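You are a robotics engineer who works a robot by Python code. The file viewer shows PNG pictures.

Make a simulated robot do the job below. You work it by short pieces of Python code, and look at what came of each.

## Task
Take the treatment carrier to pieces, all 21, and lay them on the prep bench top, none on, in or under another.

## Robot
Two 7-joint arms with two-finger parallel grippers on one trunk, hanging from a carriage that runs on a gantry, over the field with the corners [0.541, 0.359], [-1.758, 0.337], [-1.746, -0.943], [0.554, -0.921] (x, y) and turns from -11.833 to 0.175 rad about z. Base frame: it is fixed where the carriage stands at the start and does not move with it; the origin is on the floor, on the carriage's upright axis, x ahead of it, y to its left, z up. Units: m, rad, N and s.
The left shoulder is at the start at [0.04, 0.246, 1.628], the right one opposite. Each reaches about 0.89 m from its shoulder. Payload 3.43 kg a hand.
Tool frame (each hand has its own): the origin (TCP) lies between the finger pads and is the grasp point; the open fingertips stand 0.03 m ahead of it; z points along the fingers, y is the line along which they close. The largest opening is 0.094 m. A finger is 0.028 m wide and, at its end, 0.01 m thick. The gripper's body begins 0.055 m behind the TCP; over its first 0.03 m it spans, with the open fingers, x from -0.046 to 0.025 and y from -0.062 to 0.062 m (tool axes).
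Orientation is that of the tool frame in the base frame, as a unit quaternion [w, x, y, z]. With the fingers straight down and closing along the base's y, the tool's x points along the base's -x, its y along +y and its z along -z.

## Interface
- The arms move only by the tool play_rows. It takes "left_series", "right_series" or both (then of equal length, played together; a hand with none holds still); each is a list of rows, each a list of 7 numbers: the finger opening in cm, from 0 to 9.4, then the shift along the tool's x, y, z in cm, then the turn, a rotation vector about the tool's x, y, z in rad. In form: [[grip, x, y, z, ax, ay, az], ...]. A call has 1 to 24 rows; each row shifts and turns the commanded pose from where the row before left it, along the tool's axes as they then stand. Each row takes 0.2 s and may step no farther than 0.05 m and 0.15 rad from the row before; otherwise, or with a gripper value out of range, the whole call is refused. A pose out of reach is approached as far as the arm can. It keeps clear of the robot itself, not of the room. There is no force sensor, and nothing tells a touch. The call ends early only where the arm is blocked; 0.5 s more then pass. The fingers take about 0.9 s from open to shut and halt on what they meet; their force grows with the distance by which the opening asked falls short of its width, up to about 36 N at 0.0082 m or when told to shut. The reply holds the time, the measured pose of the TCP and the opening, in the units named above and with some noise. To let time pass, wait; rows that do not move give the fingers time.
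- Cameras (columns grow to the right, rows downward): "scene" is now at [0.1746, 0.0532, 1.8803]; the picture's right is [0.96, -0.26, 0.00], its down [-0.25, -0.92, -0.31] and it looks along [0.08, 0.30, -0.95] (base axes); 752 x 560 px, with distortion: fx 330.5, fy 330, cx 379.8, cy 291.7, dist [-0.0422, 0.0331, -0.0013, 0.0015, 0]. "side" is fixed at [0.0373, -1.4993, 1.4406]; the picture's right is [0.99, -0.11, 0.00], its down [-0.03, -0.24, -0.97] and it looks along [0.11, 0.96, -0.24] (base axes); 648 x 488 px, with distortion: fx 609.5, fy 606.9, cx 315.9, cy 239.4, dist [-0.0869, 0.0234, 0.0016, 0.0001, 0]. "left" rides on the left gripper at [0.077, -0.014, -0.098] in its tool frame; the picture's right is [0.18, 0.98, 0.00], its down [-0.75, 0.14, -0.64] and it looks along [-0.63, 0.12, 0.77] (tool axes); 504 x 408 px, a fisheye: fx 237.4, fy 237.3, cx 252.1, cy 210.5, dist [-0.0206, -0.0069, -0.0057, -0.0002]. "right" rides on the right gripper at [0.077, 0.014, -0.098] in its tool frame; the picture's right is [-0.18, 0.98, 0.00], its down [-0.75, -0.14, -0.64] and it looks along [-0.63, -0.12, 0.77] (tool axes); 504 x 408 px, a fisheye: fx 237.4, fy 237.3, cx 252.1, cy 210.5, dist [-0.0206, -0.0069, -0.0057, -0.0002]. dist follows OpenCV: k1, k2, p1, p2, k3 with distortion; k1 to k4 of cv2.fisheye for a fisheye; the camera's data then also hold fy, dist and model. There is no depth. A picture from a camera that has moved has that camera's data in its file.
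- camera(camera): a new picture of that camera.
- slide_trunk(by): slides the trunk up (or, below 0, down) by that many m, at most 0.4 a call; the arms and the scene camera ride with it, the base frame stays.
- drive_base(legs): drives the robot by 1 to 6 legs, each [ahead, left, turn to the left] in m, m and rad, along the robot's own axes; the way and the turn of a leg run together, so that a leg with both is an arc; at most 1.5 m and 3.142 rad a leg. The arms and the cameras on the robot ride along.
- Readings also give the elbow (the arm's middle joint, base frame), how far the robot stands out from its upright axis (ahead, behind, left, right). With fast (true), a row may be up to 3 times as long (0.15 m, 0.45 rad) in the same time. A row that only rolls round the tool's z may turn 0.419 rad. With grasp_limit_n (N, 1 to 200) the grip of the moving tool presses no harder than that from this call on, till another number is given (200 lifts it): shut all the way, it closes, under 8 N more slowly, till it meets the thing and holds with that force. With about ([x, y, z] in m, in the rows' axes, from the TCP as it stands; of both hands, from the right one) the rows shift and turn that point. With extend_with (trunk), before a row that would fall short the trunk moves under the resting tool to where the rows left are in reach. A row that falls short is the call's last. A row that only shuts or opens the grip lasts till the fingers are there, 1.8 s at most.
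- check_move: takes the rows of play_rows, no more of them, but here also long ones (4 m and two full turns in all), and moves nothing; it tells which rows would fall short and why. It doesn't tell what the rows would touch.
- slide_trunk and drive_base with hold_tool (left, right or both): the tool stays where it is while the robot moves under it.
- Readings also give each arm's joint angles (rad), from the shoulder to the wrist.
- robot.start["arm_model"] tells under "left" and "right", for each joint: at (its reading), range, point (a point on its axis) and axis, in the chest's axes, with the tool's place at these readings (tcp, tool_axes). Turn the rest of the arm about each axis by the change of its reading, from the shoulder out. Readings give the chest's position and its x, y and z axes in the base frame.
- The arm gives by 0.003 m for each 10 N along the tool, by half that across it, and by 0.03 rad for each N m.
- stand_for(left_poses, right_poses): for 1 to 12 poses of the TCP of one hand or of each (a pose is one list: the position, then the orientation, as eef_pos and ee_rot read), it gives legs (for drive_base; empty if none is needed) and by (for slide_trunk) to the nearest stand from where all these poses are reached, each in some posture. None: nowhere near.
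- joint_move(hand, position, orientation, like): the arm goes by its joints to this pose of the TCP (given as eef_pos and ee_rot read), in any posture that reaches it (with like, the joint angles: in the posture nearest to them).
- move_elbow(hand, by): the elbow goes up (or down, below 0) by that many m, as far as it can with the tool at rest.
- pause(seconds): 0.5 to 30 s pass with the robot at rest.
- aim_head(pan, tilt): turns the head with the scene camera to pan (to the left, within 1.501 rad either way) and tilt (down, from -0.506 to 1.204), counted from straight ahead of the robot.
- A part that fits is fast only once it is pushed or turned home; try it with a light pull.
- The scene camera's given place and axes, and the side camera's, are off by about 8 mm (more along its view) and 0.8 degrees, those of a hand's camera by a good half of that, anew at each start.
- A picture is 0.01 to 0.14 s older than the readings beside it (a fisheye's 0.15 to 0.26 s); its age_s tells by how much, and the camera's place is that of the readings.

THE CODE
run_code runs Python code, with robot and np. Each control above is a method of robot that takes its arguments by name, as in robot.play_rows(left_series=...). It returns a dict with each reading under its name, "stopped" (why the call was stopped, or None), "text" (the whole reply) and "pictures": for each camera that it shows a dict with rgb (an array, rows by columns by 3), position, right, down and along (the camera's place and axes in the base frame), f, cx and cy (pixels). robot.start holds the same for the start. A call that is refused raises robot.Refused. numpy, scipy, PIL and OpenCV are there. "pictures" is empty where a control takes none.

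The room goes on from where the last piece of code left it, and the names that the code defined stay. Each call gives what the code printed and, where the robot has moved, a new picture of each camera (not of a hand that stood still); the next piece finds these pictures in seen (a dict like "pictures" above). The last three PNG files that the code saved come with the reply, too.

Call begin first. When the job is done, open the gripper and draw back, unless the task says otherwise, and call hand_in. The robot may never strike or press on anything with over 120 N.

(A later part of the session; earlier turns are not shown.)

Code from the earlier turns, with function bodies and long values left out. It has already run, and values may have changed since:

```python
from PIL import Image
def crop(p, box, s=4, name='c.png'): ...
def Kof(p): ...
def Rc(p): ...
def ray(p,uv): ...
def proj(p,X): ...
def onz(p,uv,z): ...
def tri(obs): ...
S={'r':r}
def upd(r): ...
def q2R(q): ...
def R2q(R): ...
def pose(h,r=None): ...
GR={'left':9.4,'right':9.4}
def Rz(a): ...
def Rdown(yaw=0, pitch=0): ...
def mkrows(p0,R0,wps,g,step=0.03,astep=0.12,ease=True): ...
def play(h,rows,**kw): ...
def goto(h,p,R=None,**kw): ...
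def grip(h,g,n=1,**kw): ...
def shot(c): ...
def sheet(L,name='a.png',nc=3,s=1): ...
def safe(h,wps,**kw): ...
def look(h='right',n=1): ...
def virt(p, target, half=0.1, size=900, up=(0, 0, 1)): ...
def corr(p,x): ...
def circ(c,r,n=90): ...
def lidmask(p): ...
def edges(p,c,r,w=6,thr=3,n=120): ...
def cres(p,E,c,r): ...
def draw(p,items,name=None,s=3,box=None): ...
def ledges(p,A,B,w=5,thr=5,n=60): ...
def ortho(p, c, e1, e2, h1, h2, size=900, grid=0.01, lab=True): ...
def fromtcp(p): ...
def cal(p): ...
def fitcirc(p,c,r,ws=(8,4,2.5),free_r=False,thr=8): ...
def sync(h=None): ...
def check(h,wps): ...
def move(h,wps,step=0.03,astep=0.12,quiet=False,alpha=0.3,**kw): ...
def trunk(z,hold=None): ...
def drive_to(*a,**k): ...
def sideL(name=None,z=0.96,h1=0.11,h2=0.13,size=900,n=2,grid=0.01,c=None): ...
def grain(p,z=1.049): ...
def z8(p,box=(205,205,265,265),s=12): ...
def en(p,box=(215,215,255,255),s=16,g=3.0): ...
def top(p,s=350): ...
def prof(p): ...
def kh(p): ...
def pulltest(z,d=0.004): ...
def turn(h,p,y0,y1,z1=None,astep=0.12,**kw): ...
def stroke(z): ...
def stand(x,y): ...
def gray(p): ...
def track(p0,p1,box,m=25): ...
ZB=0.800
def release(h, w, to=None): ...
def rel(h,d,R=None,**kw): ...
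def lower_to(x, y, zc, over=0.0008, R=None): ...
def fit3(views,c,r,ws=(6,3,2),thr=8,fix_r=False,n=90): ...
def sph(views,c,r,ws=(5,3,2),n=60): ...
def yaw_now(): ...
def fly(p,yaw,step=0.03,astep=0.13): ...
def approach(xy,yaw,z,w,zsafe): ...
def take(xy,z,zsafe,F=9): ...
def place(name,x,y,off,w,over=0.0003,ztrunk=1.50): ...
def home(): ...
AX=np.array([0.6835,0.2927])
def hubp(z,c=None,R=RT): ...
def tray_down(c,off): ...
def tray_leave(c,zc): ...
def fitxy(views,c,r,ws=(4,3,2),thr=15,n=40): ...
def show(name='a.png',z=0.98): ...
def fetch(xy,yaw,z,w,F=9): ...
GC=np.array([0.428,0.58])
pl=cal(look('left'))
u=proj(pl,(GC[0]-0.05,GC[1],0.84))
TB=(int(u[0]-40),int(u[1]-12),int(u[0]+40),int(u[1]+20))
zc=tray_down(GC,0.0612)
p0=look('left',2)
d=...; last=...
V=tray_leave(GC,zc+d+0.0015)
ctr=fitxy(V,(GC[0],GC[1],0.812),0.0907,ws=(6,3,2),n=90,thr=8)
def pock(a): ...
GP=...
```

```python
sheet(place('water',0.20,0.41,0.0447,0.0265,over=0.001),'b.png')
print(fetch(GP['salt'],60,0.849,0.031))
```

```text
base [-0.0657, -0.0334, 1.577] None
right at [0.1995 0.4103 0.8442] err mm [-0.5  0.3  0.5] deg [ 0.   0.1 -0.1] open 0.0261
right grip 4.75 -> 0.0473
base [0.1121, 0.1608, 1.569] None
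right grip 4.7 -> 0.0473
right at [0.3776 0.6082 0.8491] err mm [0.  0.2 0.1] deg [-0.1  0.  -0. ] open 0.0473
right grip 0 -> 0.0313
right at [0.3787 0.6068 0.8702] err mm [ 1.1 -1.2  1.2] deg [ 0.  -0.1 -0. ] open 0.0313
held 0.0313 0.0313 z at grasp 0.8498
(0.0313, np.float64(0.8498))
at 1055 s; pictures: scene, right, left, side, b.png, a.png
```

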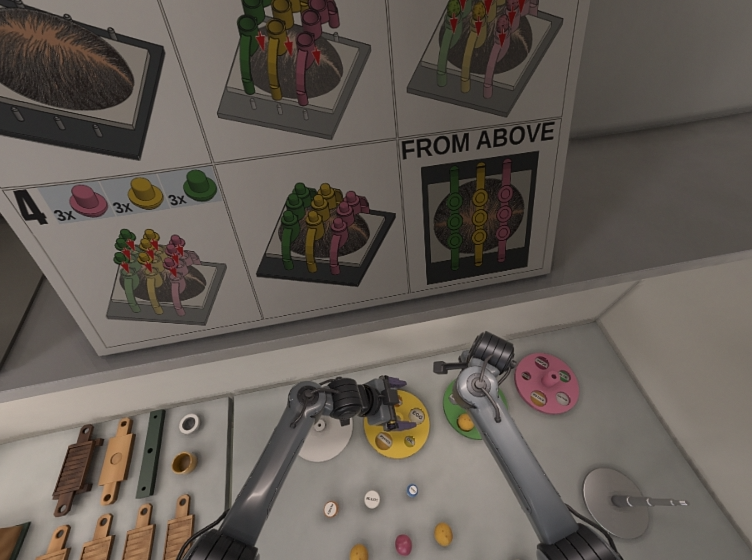

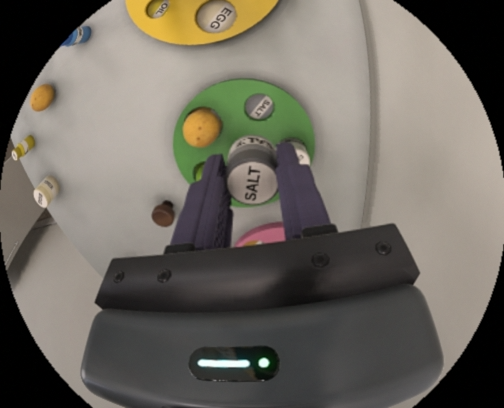

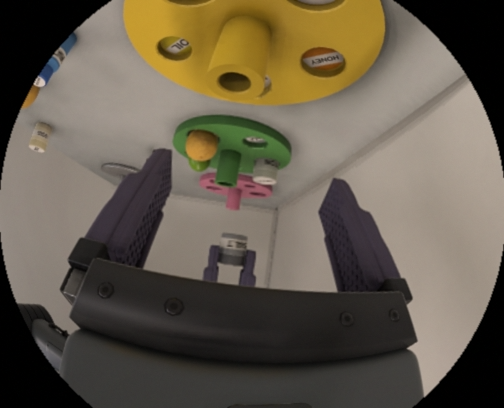

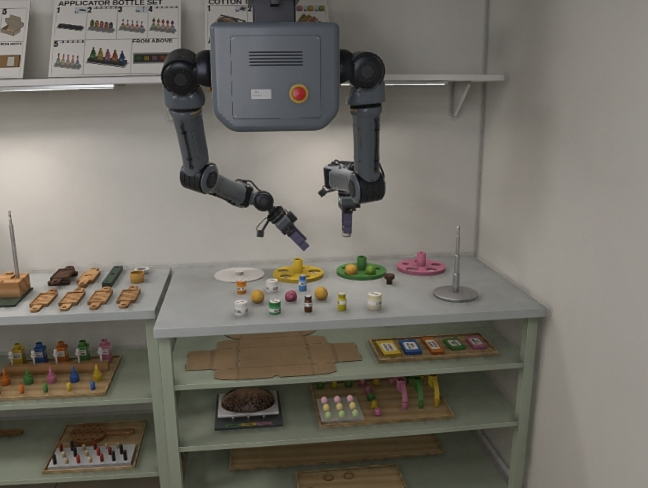

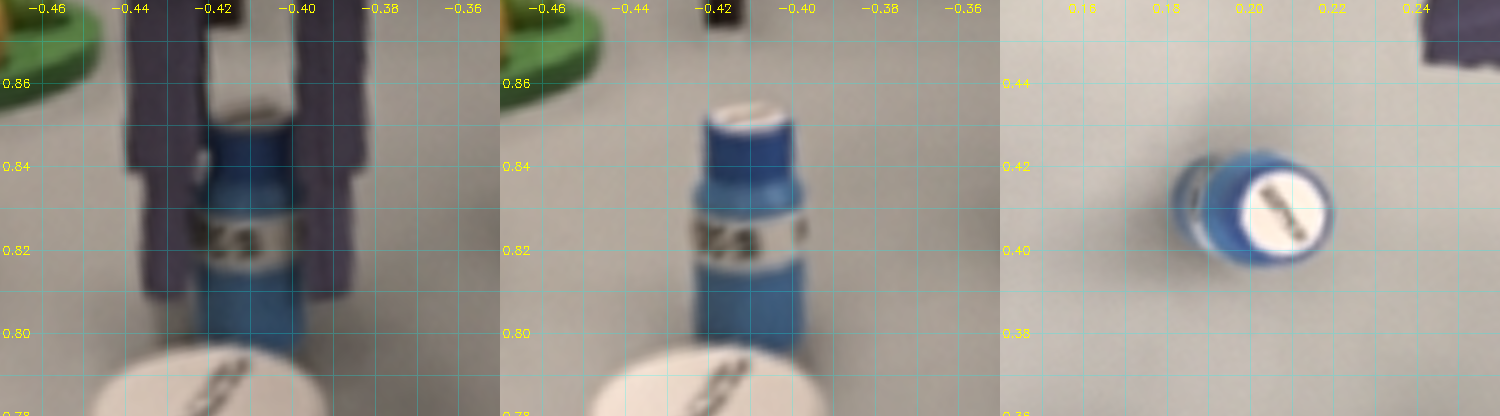

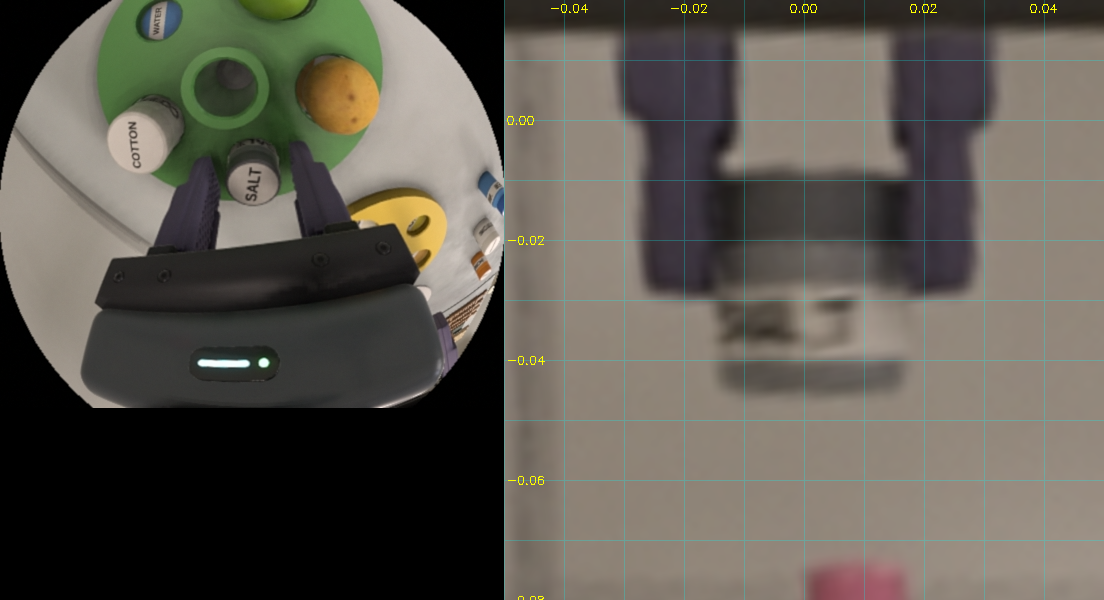

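```python
sheet(place('salt',0.30,0.41,0.0455,0.0315,over=0.001),'b.png')
print(fetch(GP['cotton'],-12,0.850,0.038))
```

```text
base [0.0337, -0.0314, 1.572] None
right at [0.2995 0.4115 0.8463] err mm [-0.5  1.5  1.8] deg [ 0.1 -0.  -0. ] open 0.0313
right grip 5.25 -> 0.0521
base [0.174, 0.1606, 1.566] None
right grip 5.4 -> 0.0541
right at [0.4409 0.6378 0.8511] err mm [0.1 1.8 1.1] deg [ 0.  -0.  -0.1] open 0.0541
right grip 0 -> 0.0375
right at [0.4406 0.6362 0.8698] err mm [-0.2  0.2 -0.2] deg [-0.1  0.1  0.1] open 0.037
held 0.0375 0.037 z at grasp 0.8511
(0.0375, np.float64(0.8511))
at 1089 s; pictures: scene, right, left, side, b.png, a.png
```

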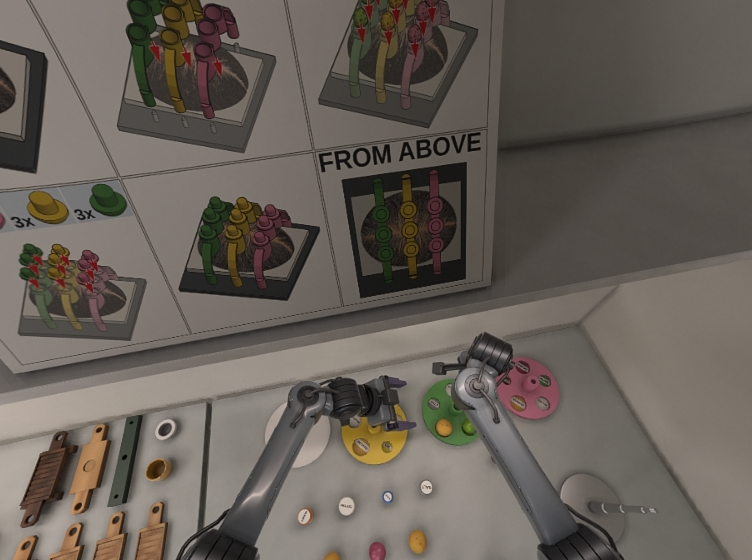

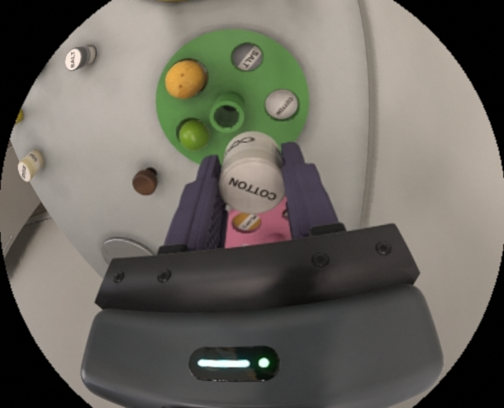

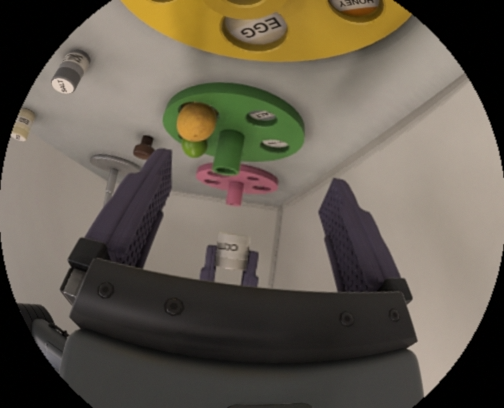

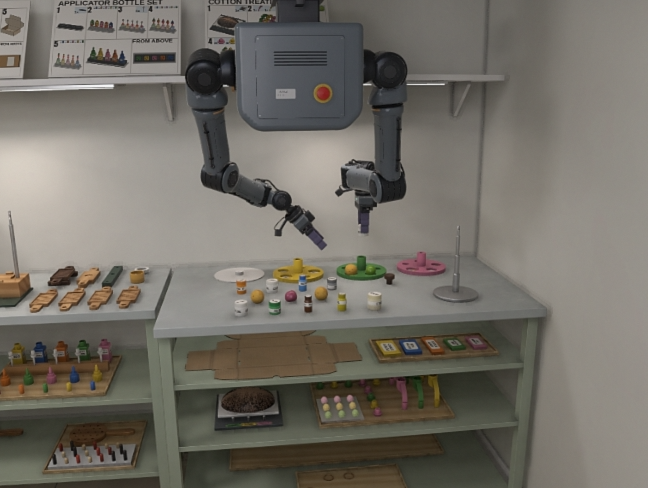

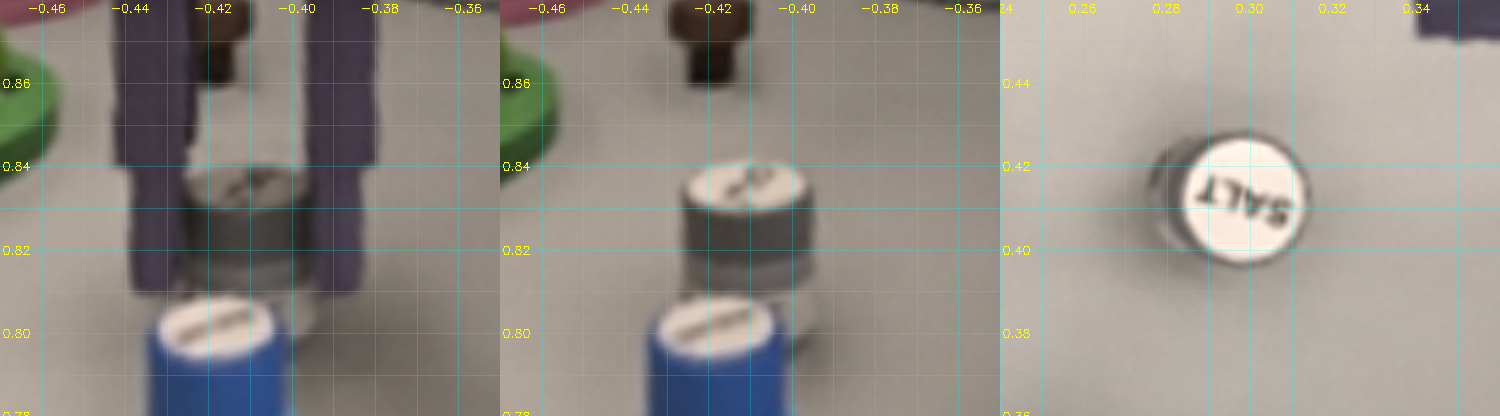

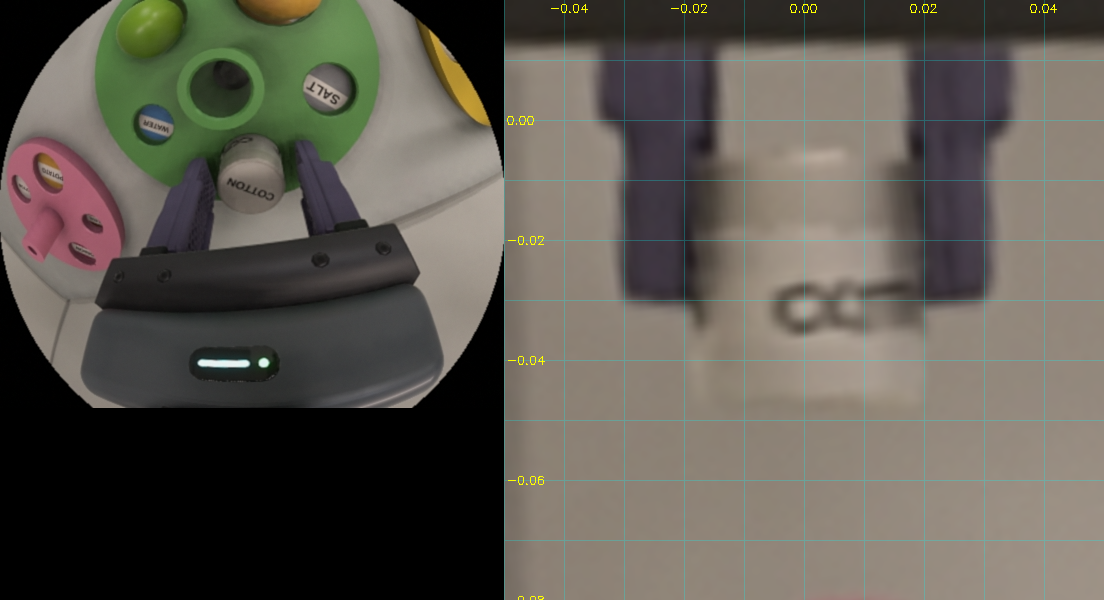

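```python
sheet(place('cotton3',0.50,0.21,0.0458,0.038,over=0.001),'b.png')
print(fetch(GP['potato'],-49,0.8465,0.045,F=8))
```

```text
base [0.2366, -0.2322, 1.571] None
right at [0.4996 0.2097 0.8464] err mm [-0.4 -0.3  1.6] deg [ 0.  0. -0.] open 0.037
right grip 5.9 -> 0.059
base [0.1168, 0.0912, 1.576] None
right grip 6.1 -> 0.0612
right at [0.3855 0.538  0.8468] err mm [ 1.7 -0.8  0.3] deg [-0.   0.  -0.1] open 0.0612
right grip 0 -> 0.0422
right at [0.3831 0.538  0.8662] err mm [-0.7 -0.8 -0.3] deg [-0.   0.  -0.1] open 0.0422
held 0.0422 0.0422 z at grasp 0.8469
(0.0422, np.float64(0.8469))
at 1122 s; pictures: scene, right, left, side, b.png, a.png
```

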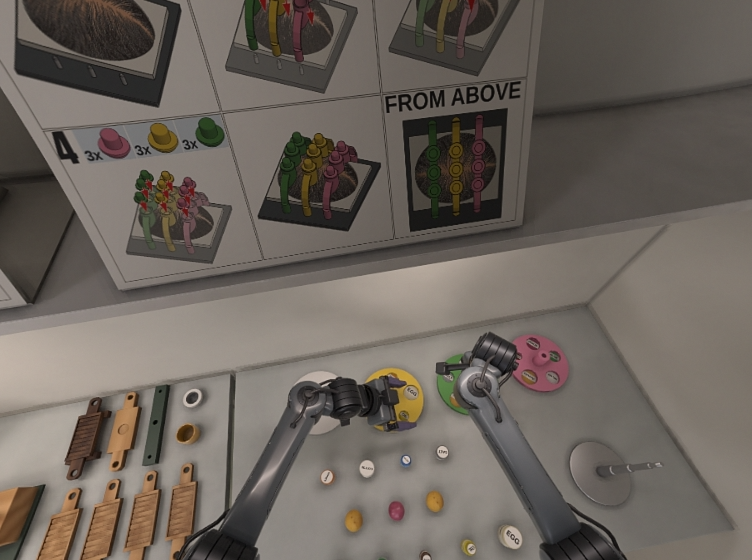

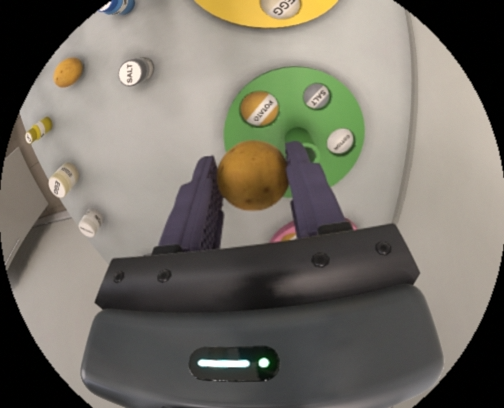

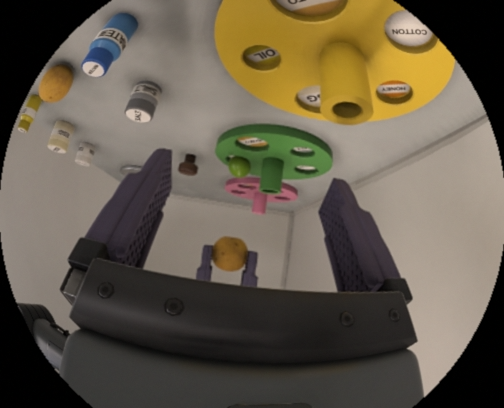

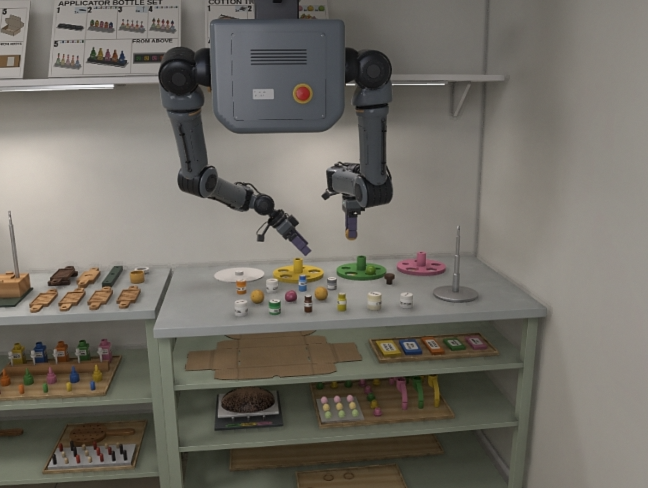

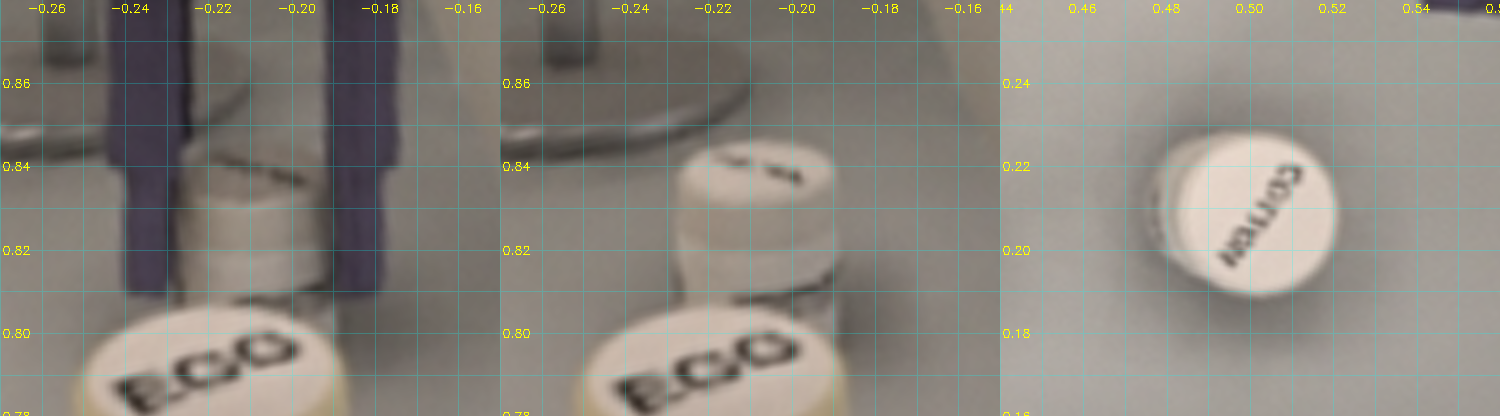

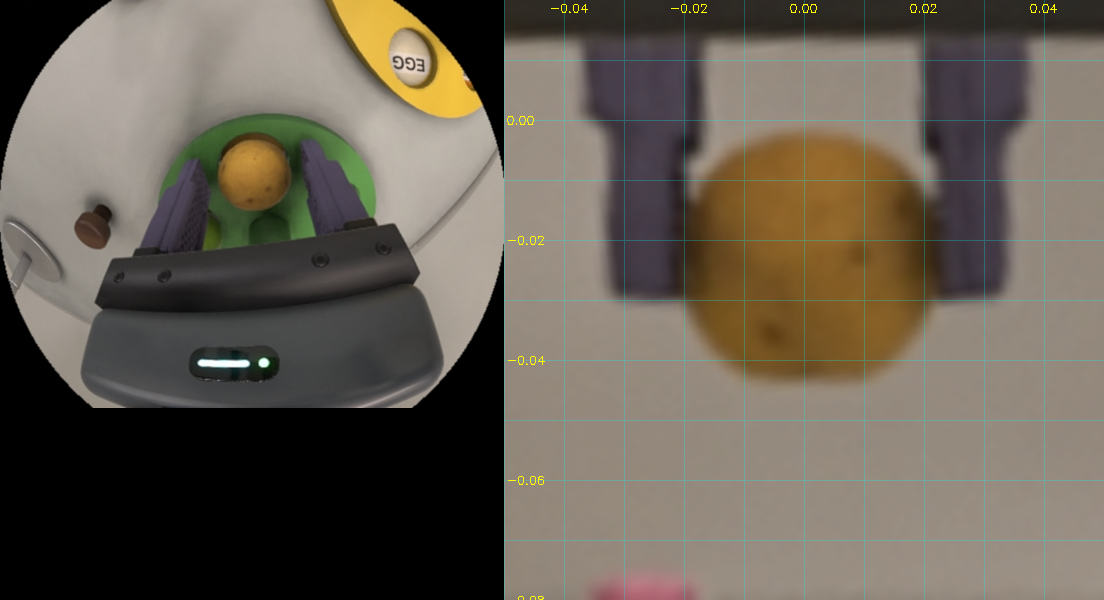

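```python
sheet(place('potato3',0.48,0.32,0.0432,0.043,over=0.0007),'b.png')
print(fetch(GP['lime'],23,0.8452,0.038,F=7))
```

```text
base [0.2123, -0.1197, 1.575] None
right at [0.4788 0.3208 0.8426] err mm [-1.2  0.8  0.1] deg [-0.   0.  -0.1] open 0.0422
right grip 6.3999999999999995 -> 0.0642
base [0.1855, 0.0917, 1.571] None
right grip 5.4 -> 0.0553
right at [0.4517 0.5282 0.8436] err mm [-0.8 -0.3 -1.6] deg [-0.1 -0.1 -0.1] open 0.0544
right grip 0 -> 0.0352
right at [0.4528 0.5275 0.8654] err mm [ 0.3 -1.   0.2] deg [-0.  -0.1 -0. ] open 0.0352
held 0.0352 0.0352 z at grasp 0.8437
(0.0352, np.float64(0.8437))
at 1159 s; pictures: scene, right, left, side, b.png, a.png
```

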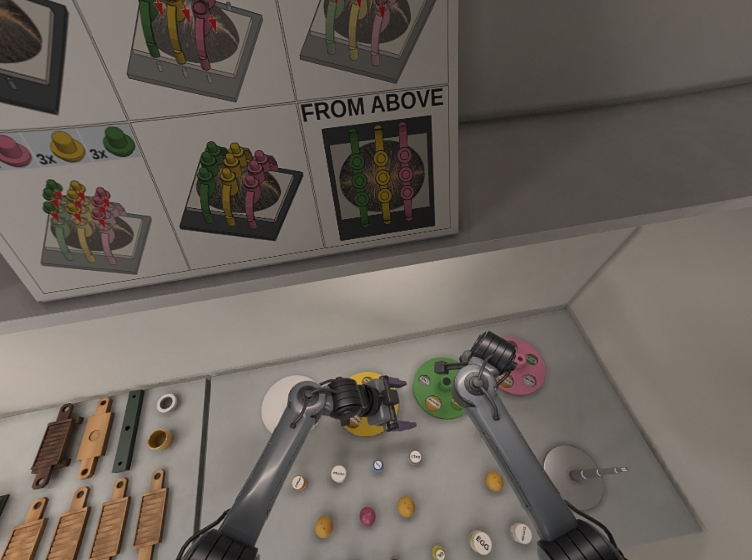

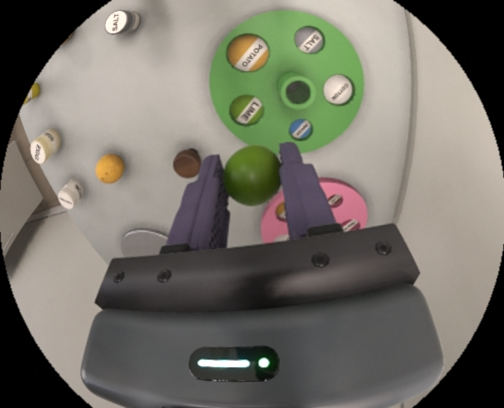

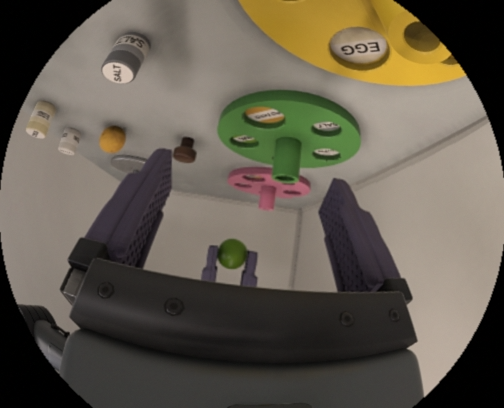

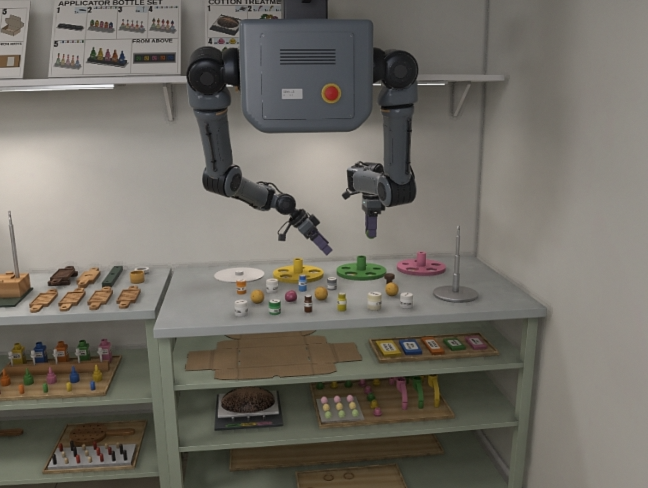

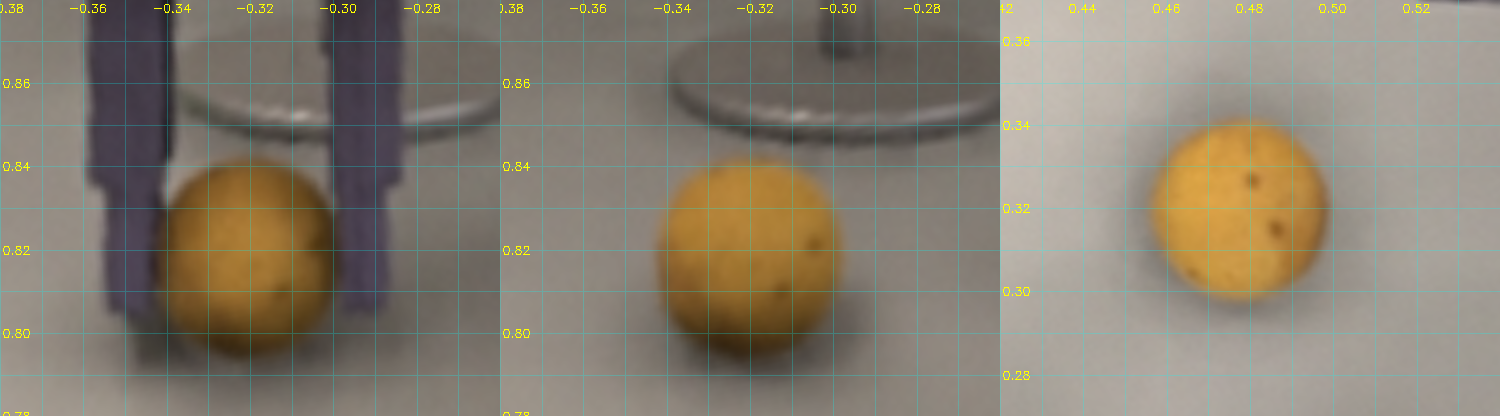

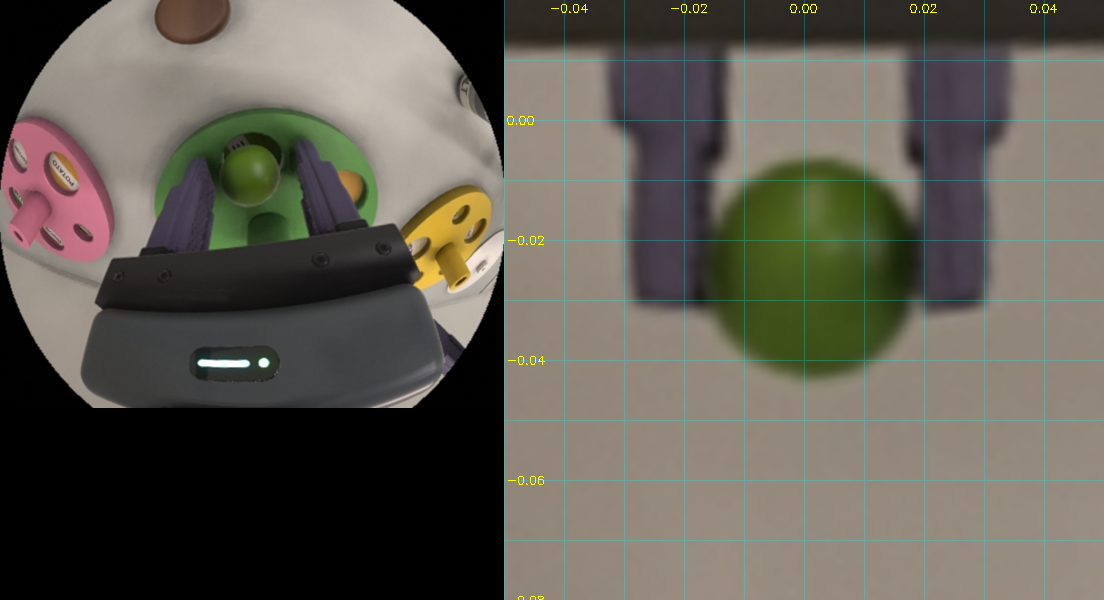

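```python
x_,y_=0.375,0.335
stand(x_,y_)
lower_to(x_,y_,ZB+0.0418,0.0008,Rdown(-90))
L=[sideL(z=0.82,h1=0.05,h2=0.04,c=(x_,y_),n=1,size=500)]
grip('right',0,grasp_limit_n=2)
GR['right']=4.0;play('right',[[4.0,0,0,0,0,0,0]]*4)
pa=look();upd(robot.pause(seconds=3));pb=look()
print(S['r']['right_opening'],track(pa,pb,(228,150,276,205),m=15))
L.append(sideL(z=0.82,h1=0.05,h2=0.04,c=(x_,y_),n=1,size=500))
sheet(L,'b.png',nc=2);sheet([pa,pb],'a.png',nc=2)
```

```text
base [0.1068, -0.1148, 1.571] None
right at [0.3741 0.3365 0.8427] err mm [-0.9  1.5  1.7] deg [ 0.   0.1 -0.1] open 0.0352
right grip 0 -> 0.0354
0.0397 (0.25, -0.125, 1.0)
at 1174 s; pictures: scene, right, left, side, b.png, a.png
```

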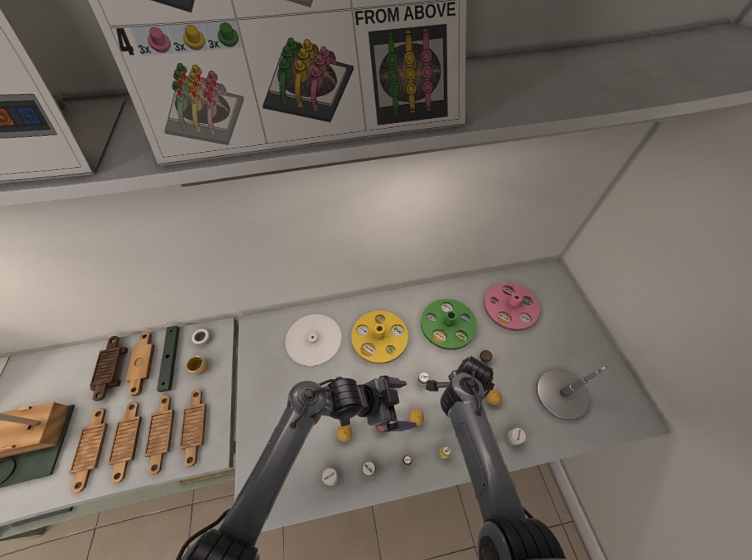

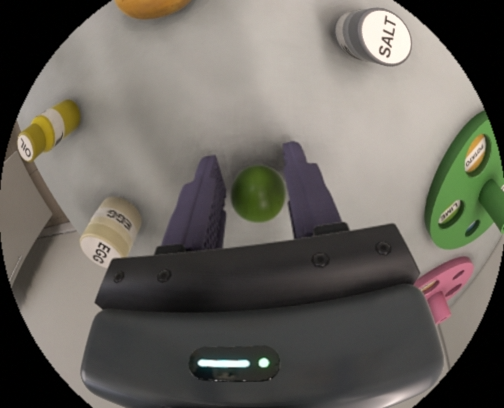

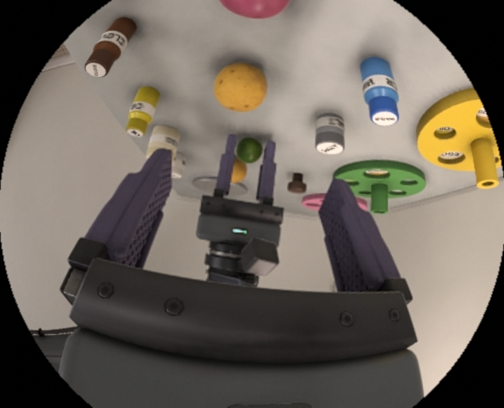

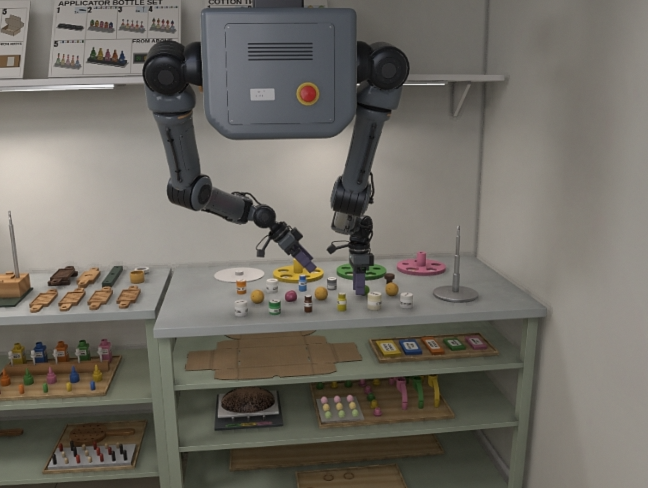

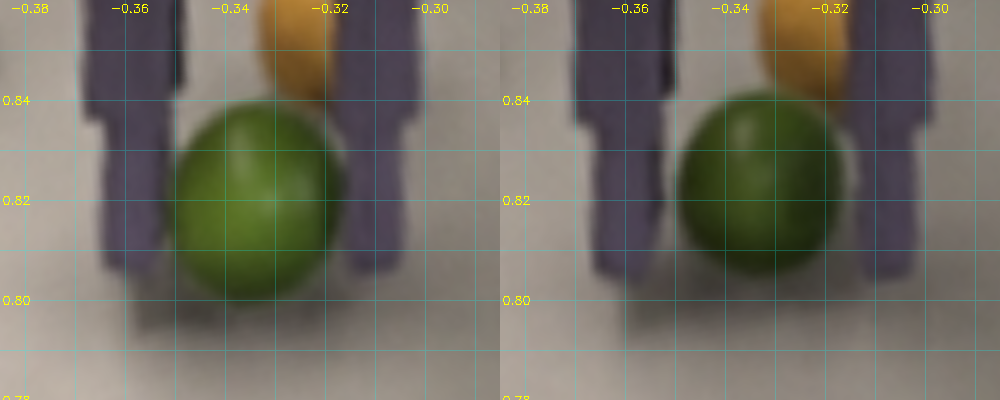

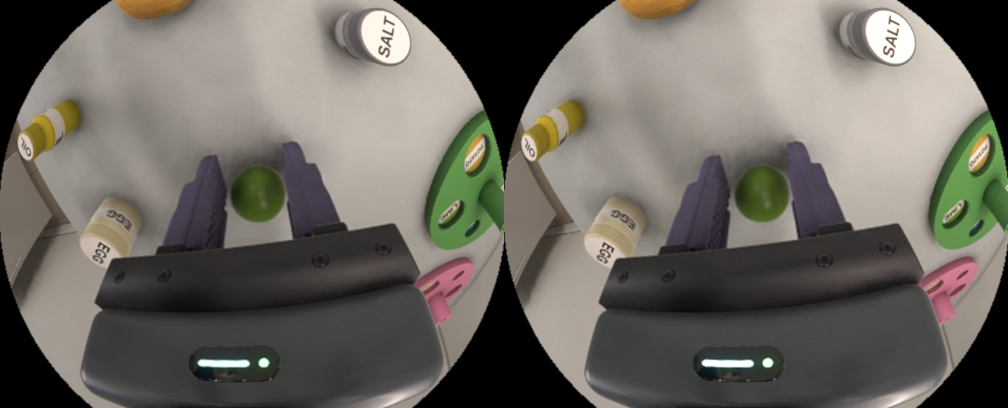

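```python
grip('right',6.0,grasp_limit_n=200)
goto('right',(x_,y_,0.89),None,step=0.006,quiet=True)
safe('right',[((x_+0.02,y_,0.98),None)],quiet=True)
grip('right',9.4)
pa=look();upd(robot.pause(seconds=10));pb=look()
u=proj(cal(pa),(0.39,0.335,0.818));print(u,track(pa,pb,(int(u[0]-20),int(u[1]-20),int(u[0]+20),int(u[1]+20)),m=15))
Image.fromarray(ortho(cal(pb),(0.39,0.335,0.818),(1,0,0),(0,1,0),0.14,0.14,800)).save('a.png')
```

```text
right grip 6.0 -> 0.0593
right grip 9.4 -> 0.0936
[251.3356 108.3341] (0.0, 0.0, 1.0)
at 1191 s; pictures: scene, right, side, a.png
```

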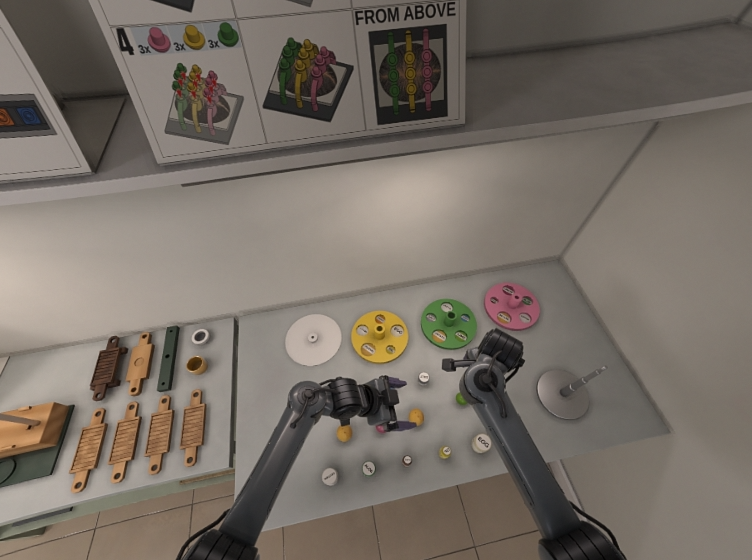

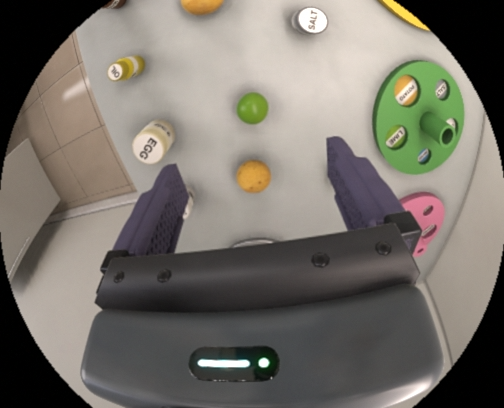

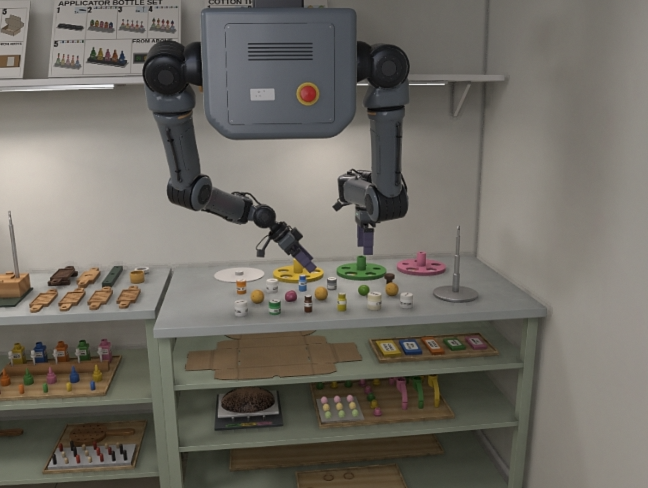

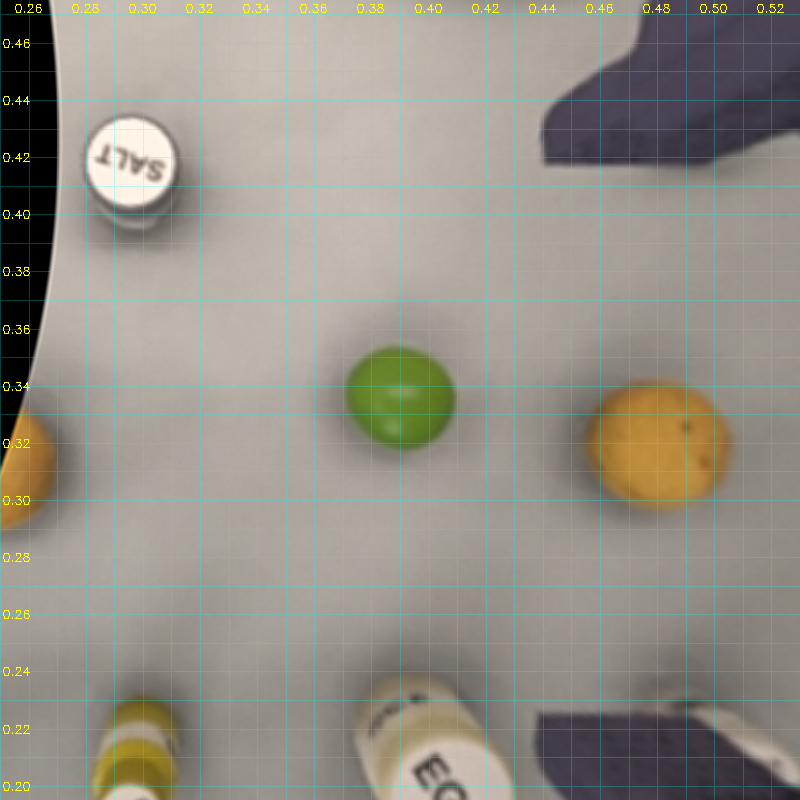

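```python
trunk(1.62)
fly((0.395,0.32,1.10),0)
safe('left',[((0.19,0.30,1.10),Rdown(-45,20))],quiet=True)
stand(0.60,0.20)
safe('right',[((0.62,0.19,1.0),Rdown(-30,10))])
p=cal(look(n=3))
Image.fromarray(virt(p,(AX[0],AX[1],0.85),0.11,800)['rgb']).save('b.png')
safe('right',[((0.62,0.19,1.11),Rdown(0,0))],quiet=True)
drive_to(0.32,-0.16)
safe('left',[((0.0,0.02,1.12),Rdown(0,10))],quiet=True)
safe('right',[((0.62,0.02,1.12),Rdown(0,10))],quiet=True)
upd(robot.aim_head(pan=0.0,tilt=1.1));upd(robot.pause(seconds=1))
p=look('scene',3)
Image.fromarray(ortho(p,(0.34,0.44,0.82),(1,0,0),(0,1,0),0.64,0.36,1500,0)).save('a.png')
```

```text
chest [0.1099, -0.1087, 1.6195] None []
base [0.3346, -0.2387, 1.571] None
right at [0.6186 0.191  0.9996] err mm [-1.4  1.  -0.4] deg [-0.3  0.   0.2] open 0.0936
base [0.3165, -0.1556, 1.566] None
Traceback (most recent call last):
  File "code87", line 12, in <module>
    safe('right',[((0.62,0.02,1.12),Rdown(0,10))],quiet=True)
    ~~~~^^^^^^^^^^^^^^^^^^^^^^^^^^^^^^^^^^^^^^^^^^^^^^^^^^^^^
  File "code13", line 4, in safe
    if 'every row' not in t: raise RuntimeError(t)
                             ^^^^^^^^^^^^^^^^^^^^^
RuntimeError: right hand would fall short: row 3 (row 3: the arm would meet the robot's body; short by 0.051 m and 0.035 rad; another posture of the arm reaches the last pose; with extend_with the robot looks for a place from which the rows are in reach)
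at 1212 s; pictures: scene, right, left, side, b.png
```

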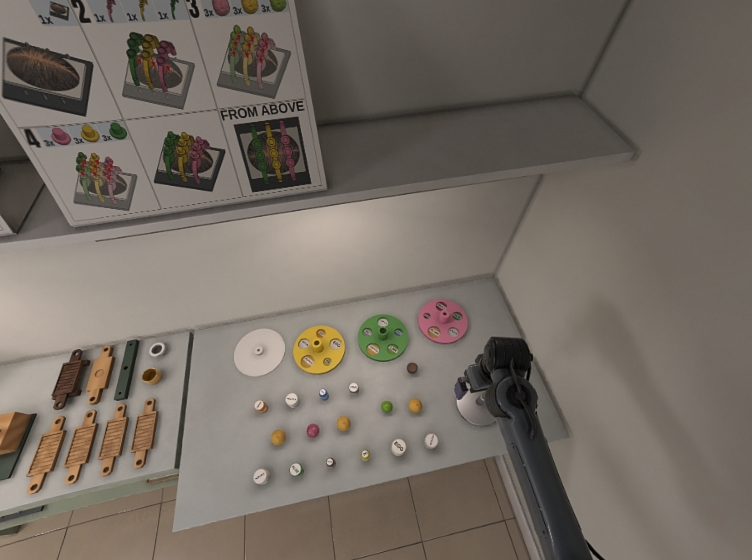

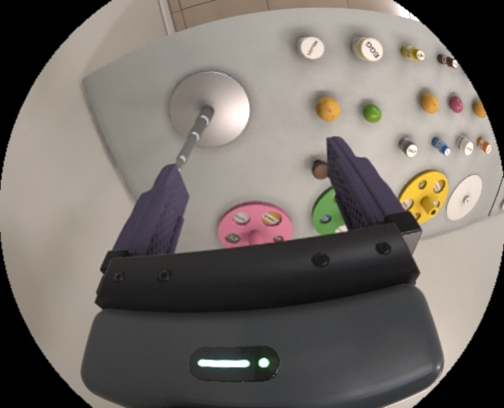

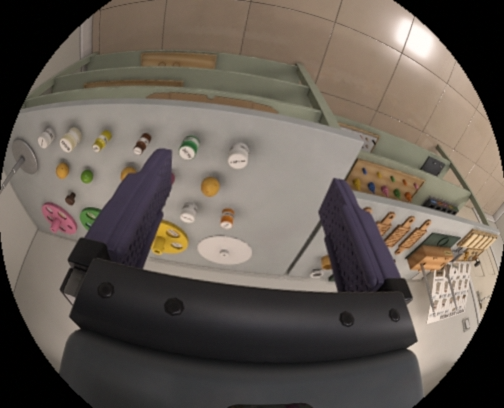

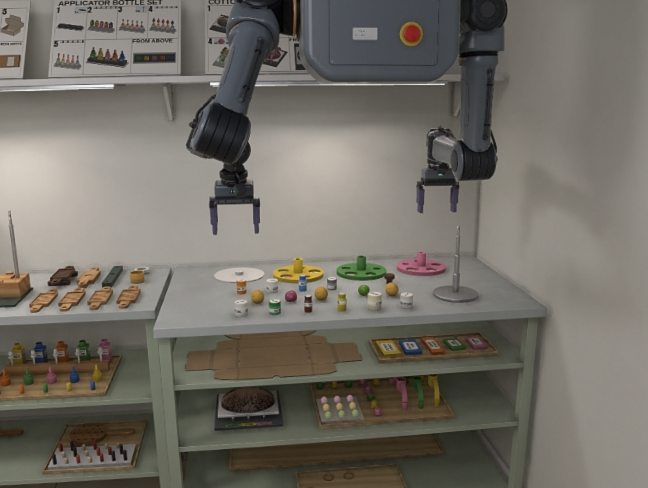

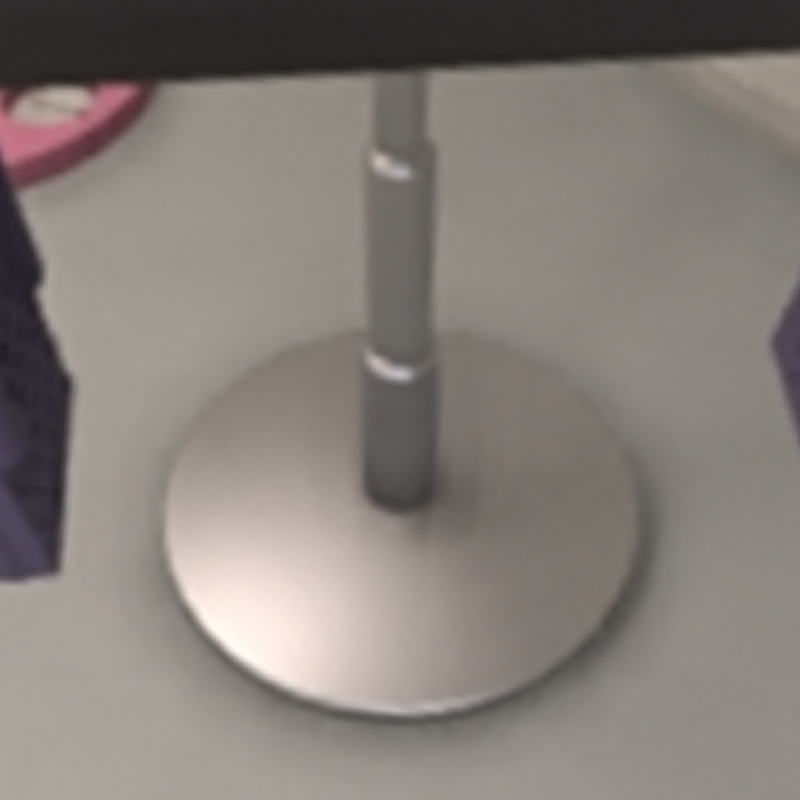

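```python
drive_to(0.32,-0.42)
upd(robot.aim_head(pan=0.0,tilt=0.95));upd(robot.pause(seconds=2))
p=look('scene',3)
Image.fromarray(ortho(p,(0.34,0.44,0.82),(1,0,0),(0,1,0),0.64,0.36,1500,0)).save('a.png')
crop(shot('side'),(140,200,560,340),4,'b.png')
print(S['r']['text'])
```

```text
base [0.3198, -0.4147, 1.565] None
time: 1217.3
left_eef_pos: [0.0035, -0.2429, 1.1239]
left_ee_rot: [0.06, -0.704, 0.705, 0.062]
left_opening: 0.0941
left_joint angles: [-0.787, 0.215, 0.382, 2.293, -1.192, -1.108, 1.094]
left_elbow: [-0.0084, -0.5922, 1.3654]
right_eef_pos: [0.6079, 0.0056, 1.1109]
right_ee_rot: [0.0, -0.707, 0.707, 0.001]
right_opening: 0.0936
right_joint angles: [-0.014, 0.031, 0.03, 1.726, 0.239, -1.717, -0.265]
right_elbow: [0.5781, -0.3537, 1.2792]
trunk travel left (down, up): [-0.772, 0.009]
robot x, y, heading: [0.3225, -0.4186, 1.571]
stands out: [0.473, 0.243, 0.443, 0.348]
chest position: [0.3229, -0.4195, 1.6197]
chest axes: [[0.0011, 1.0, 0.0], [-1.0, 0.0011, 0.0], [0.0, 0.0, 1.0]]
head pan, tilt: [0.0, 0.948]
at 1217 s; pictures: scene, right, left, side, a.png, b.png
```

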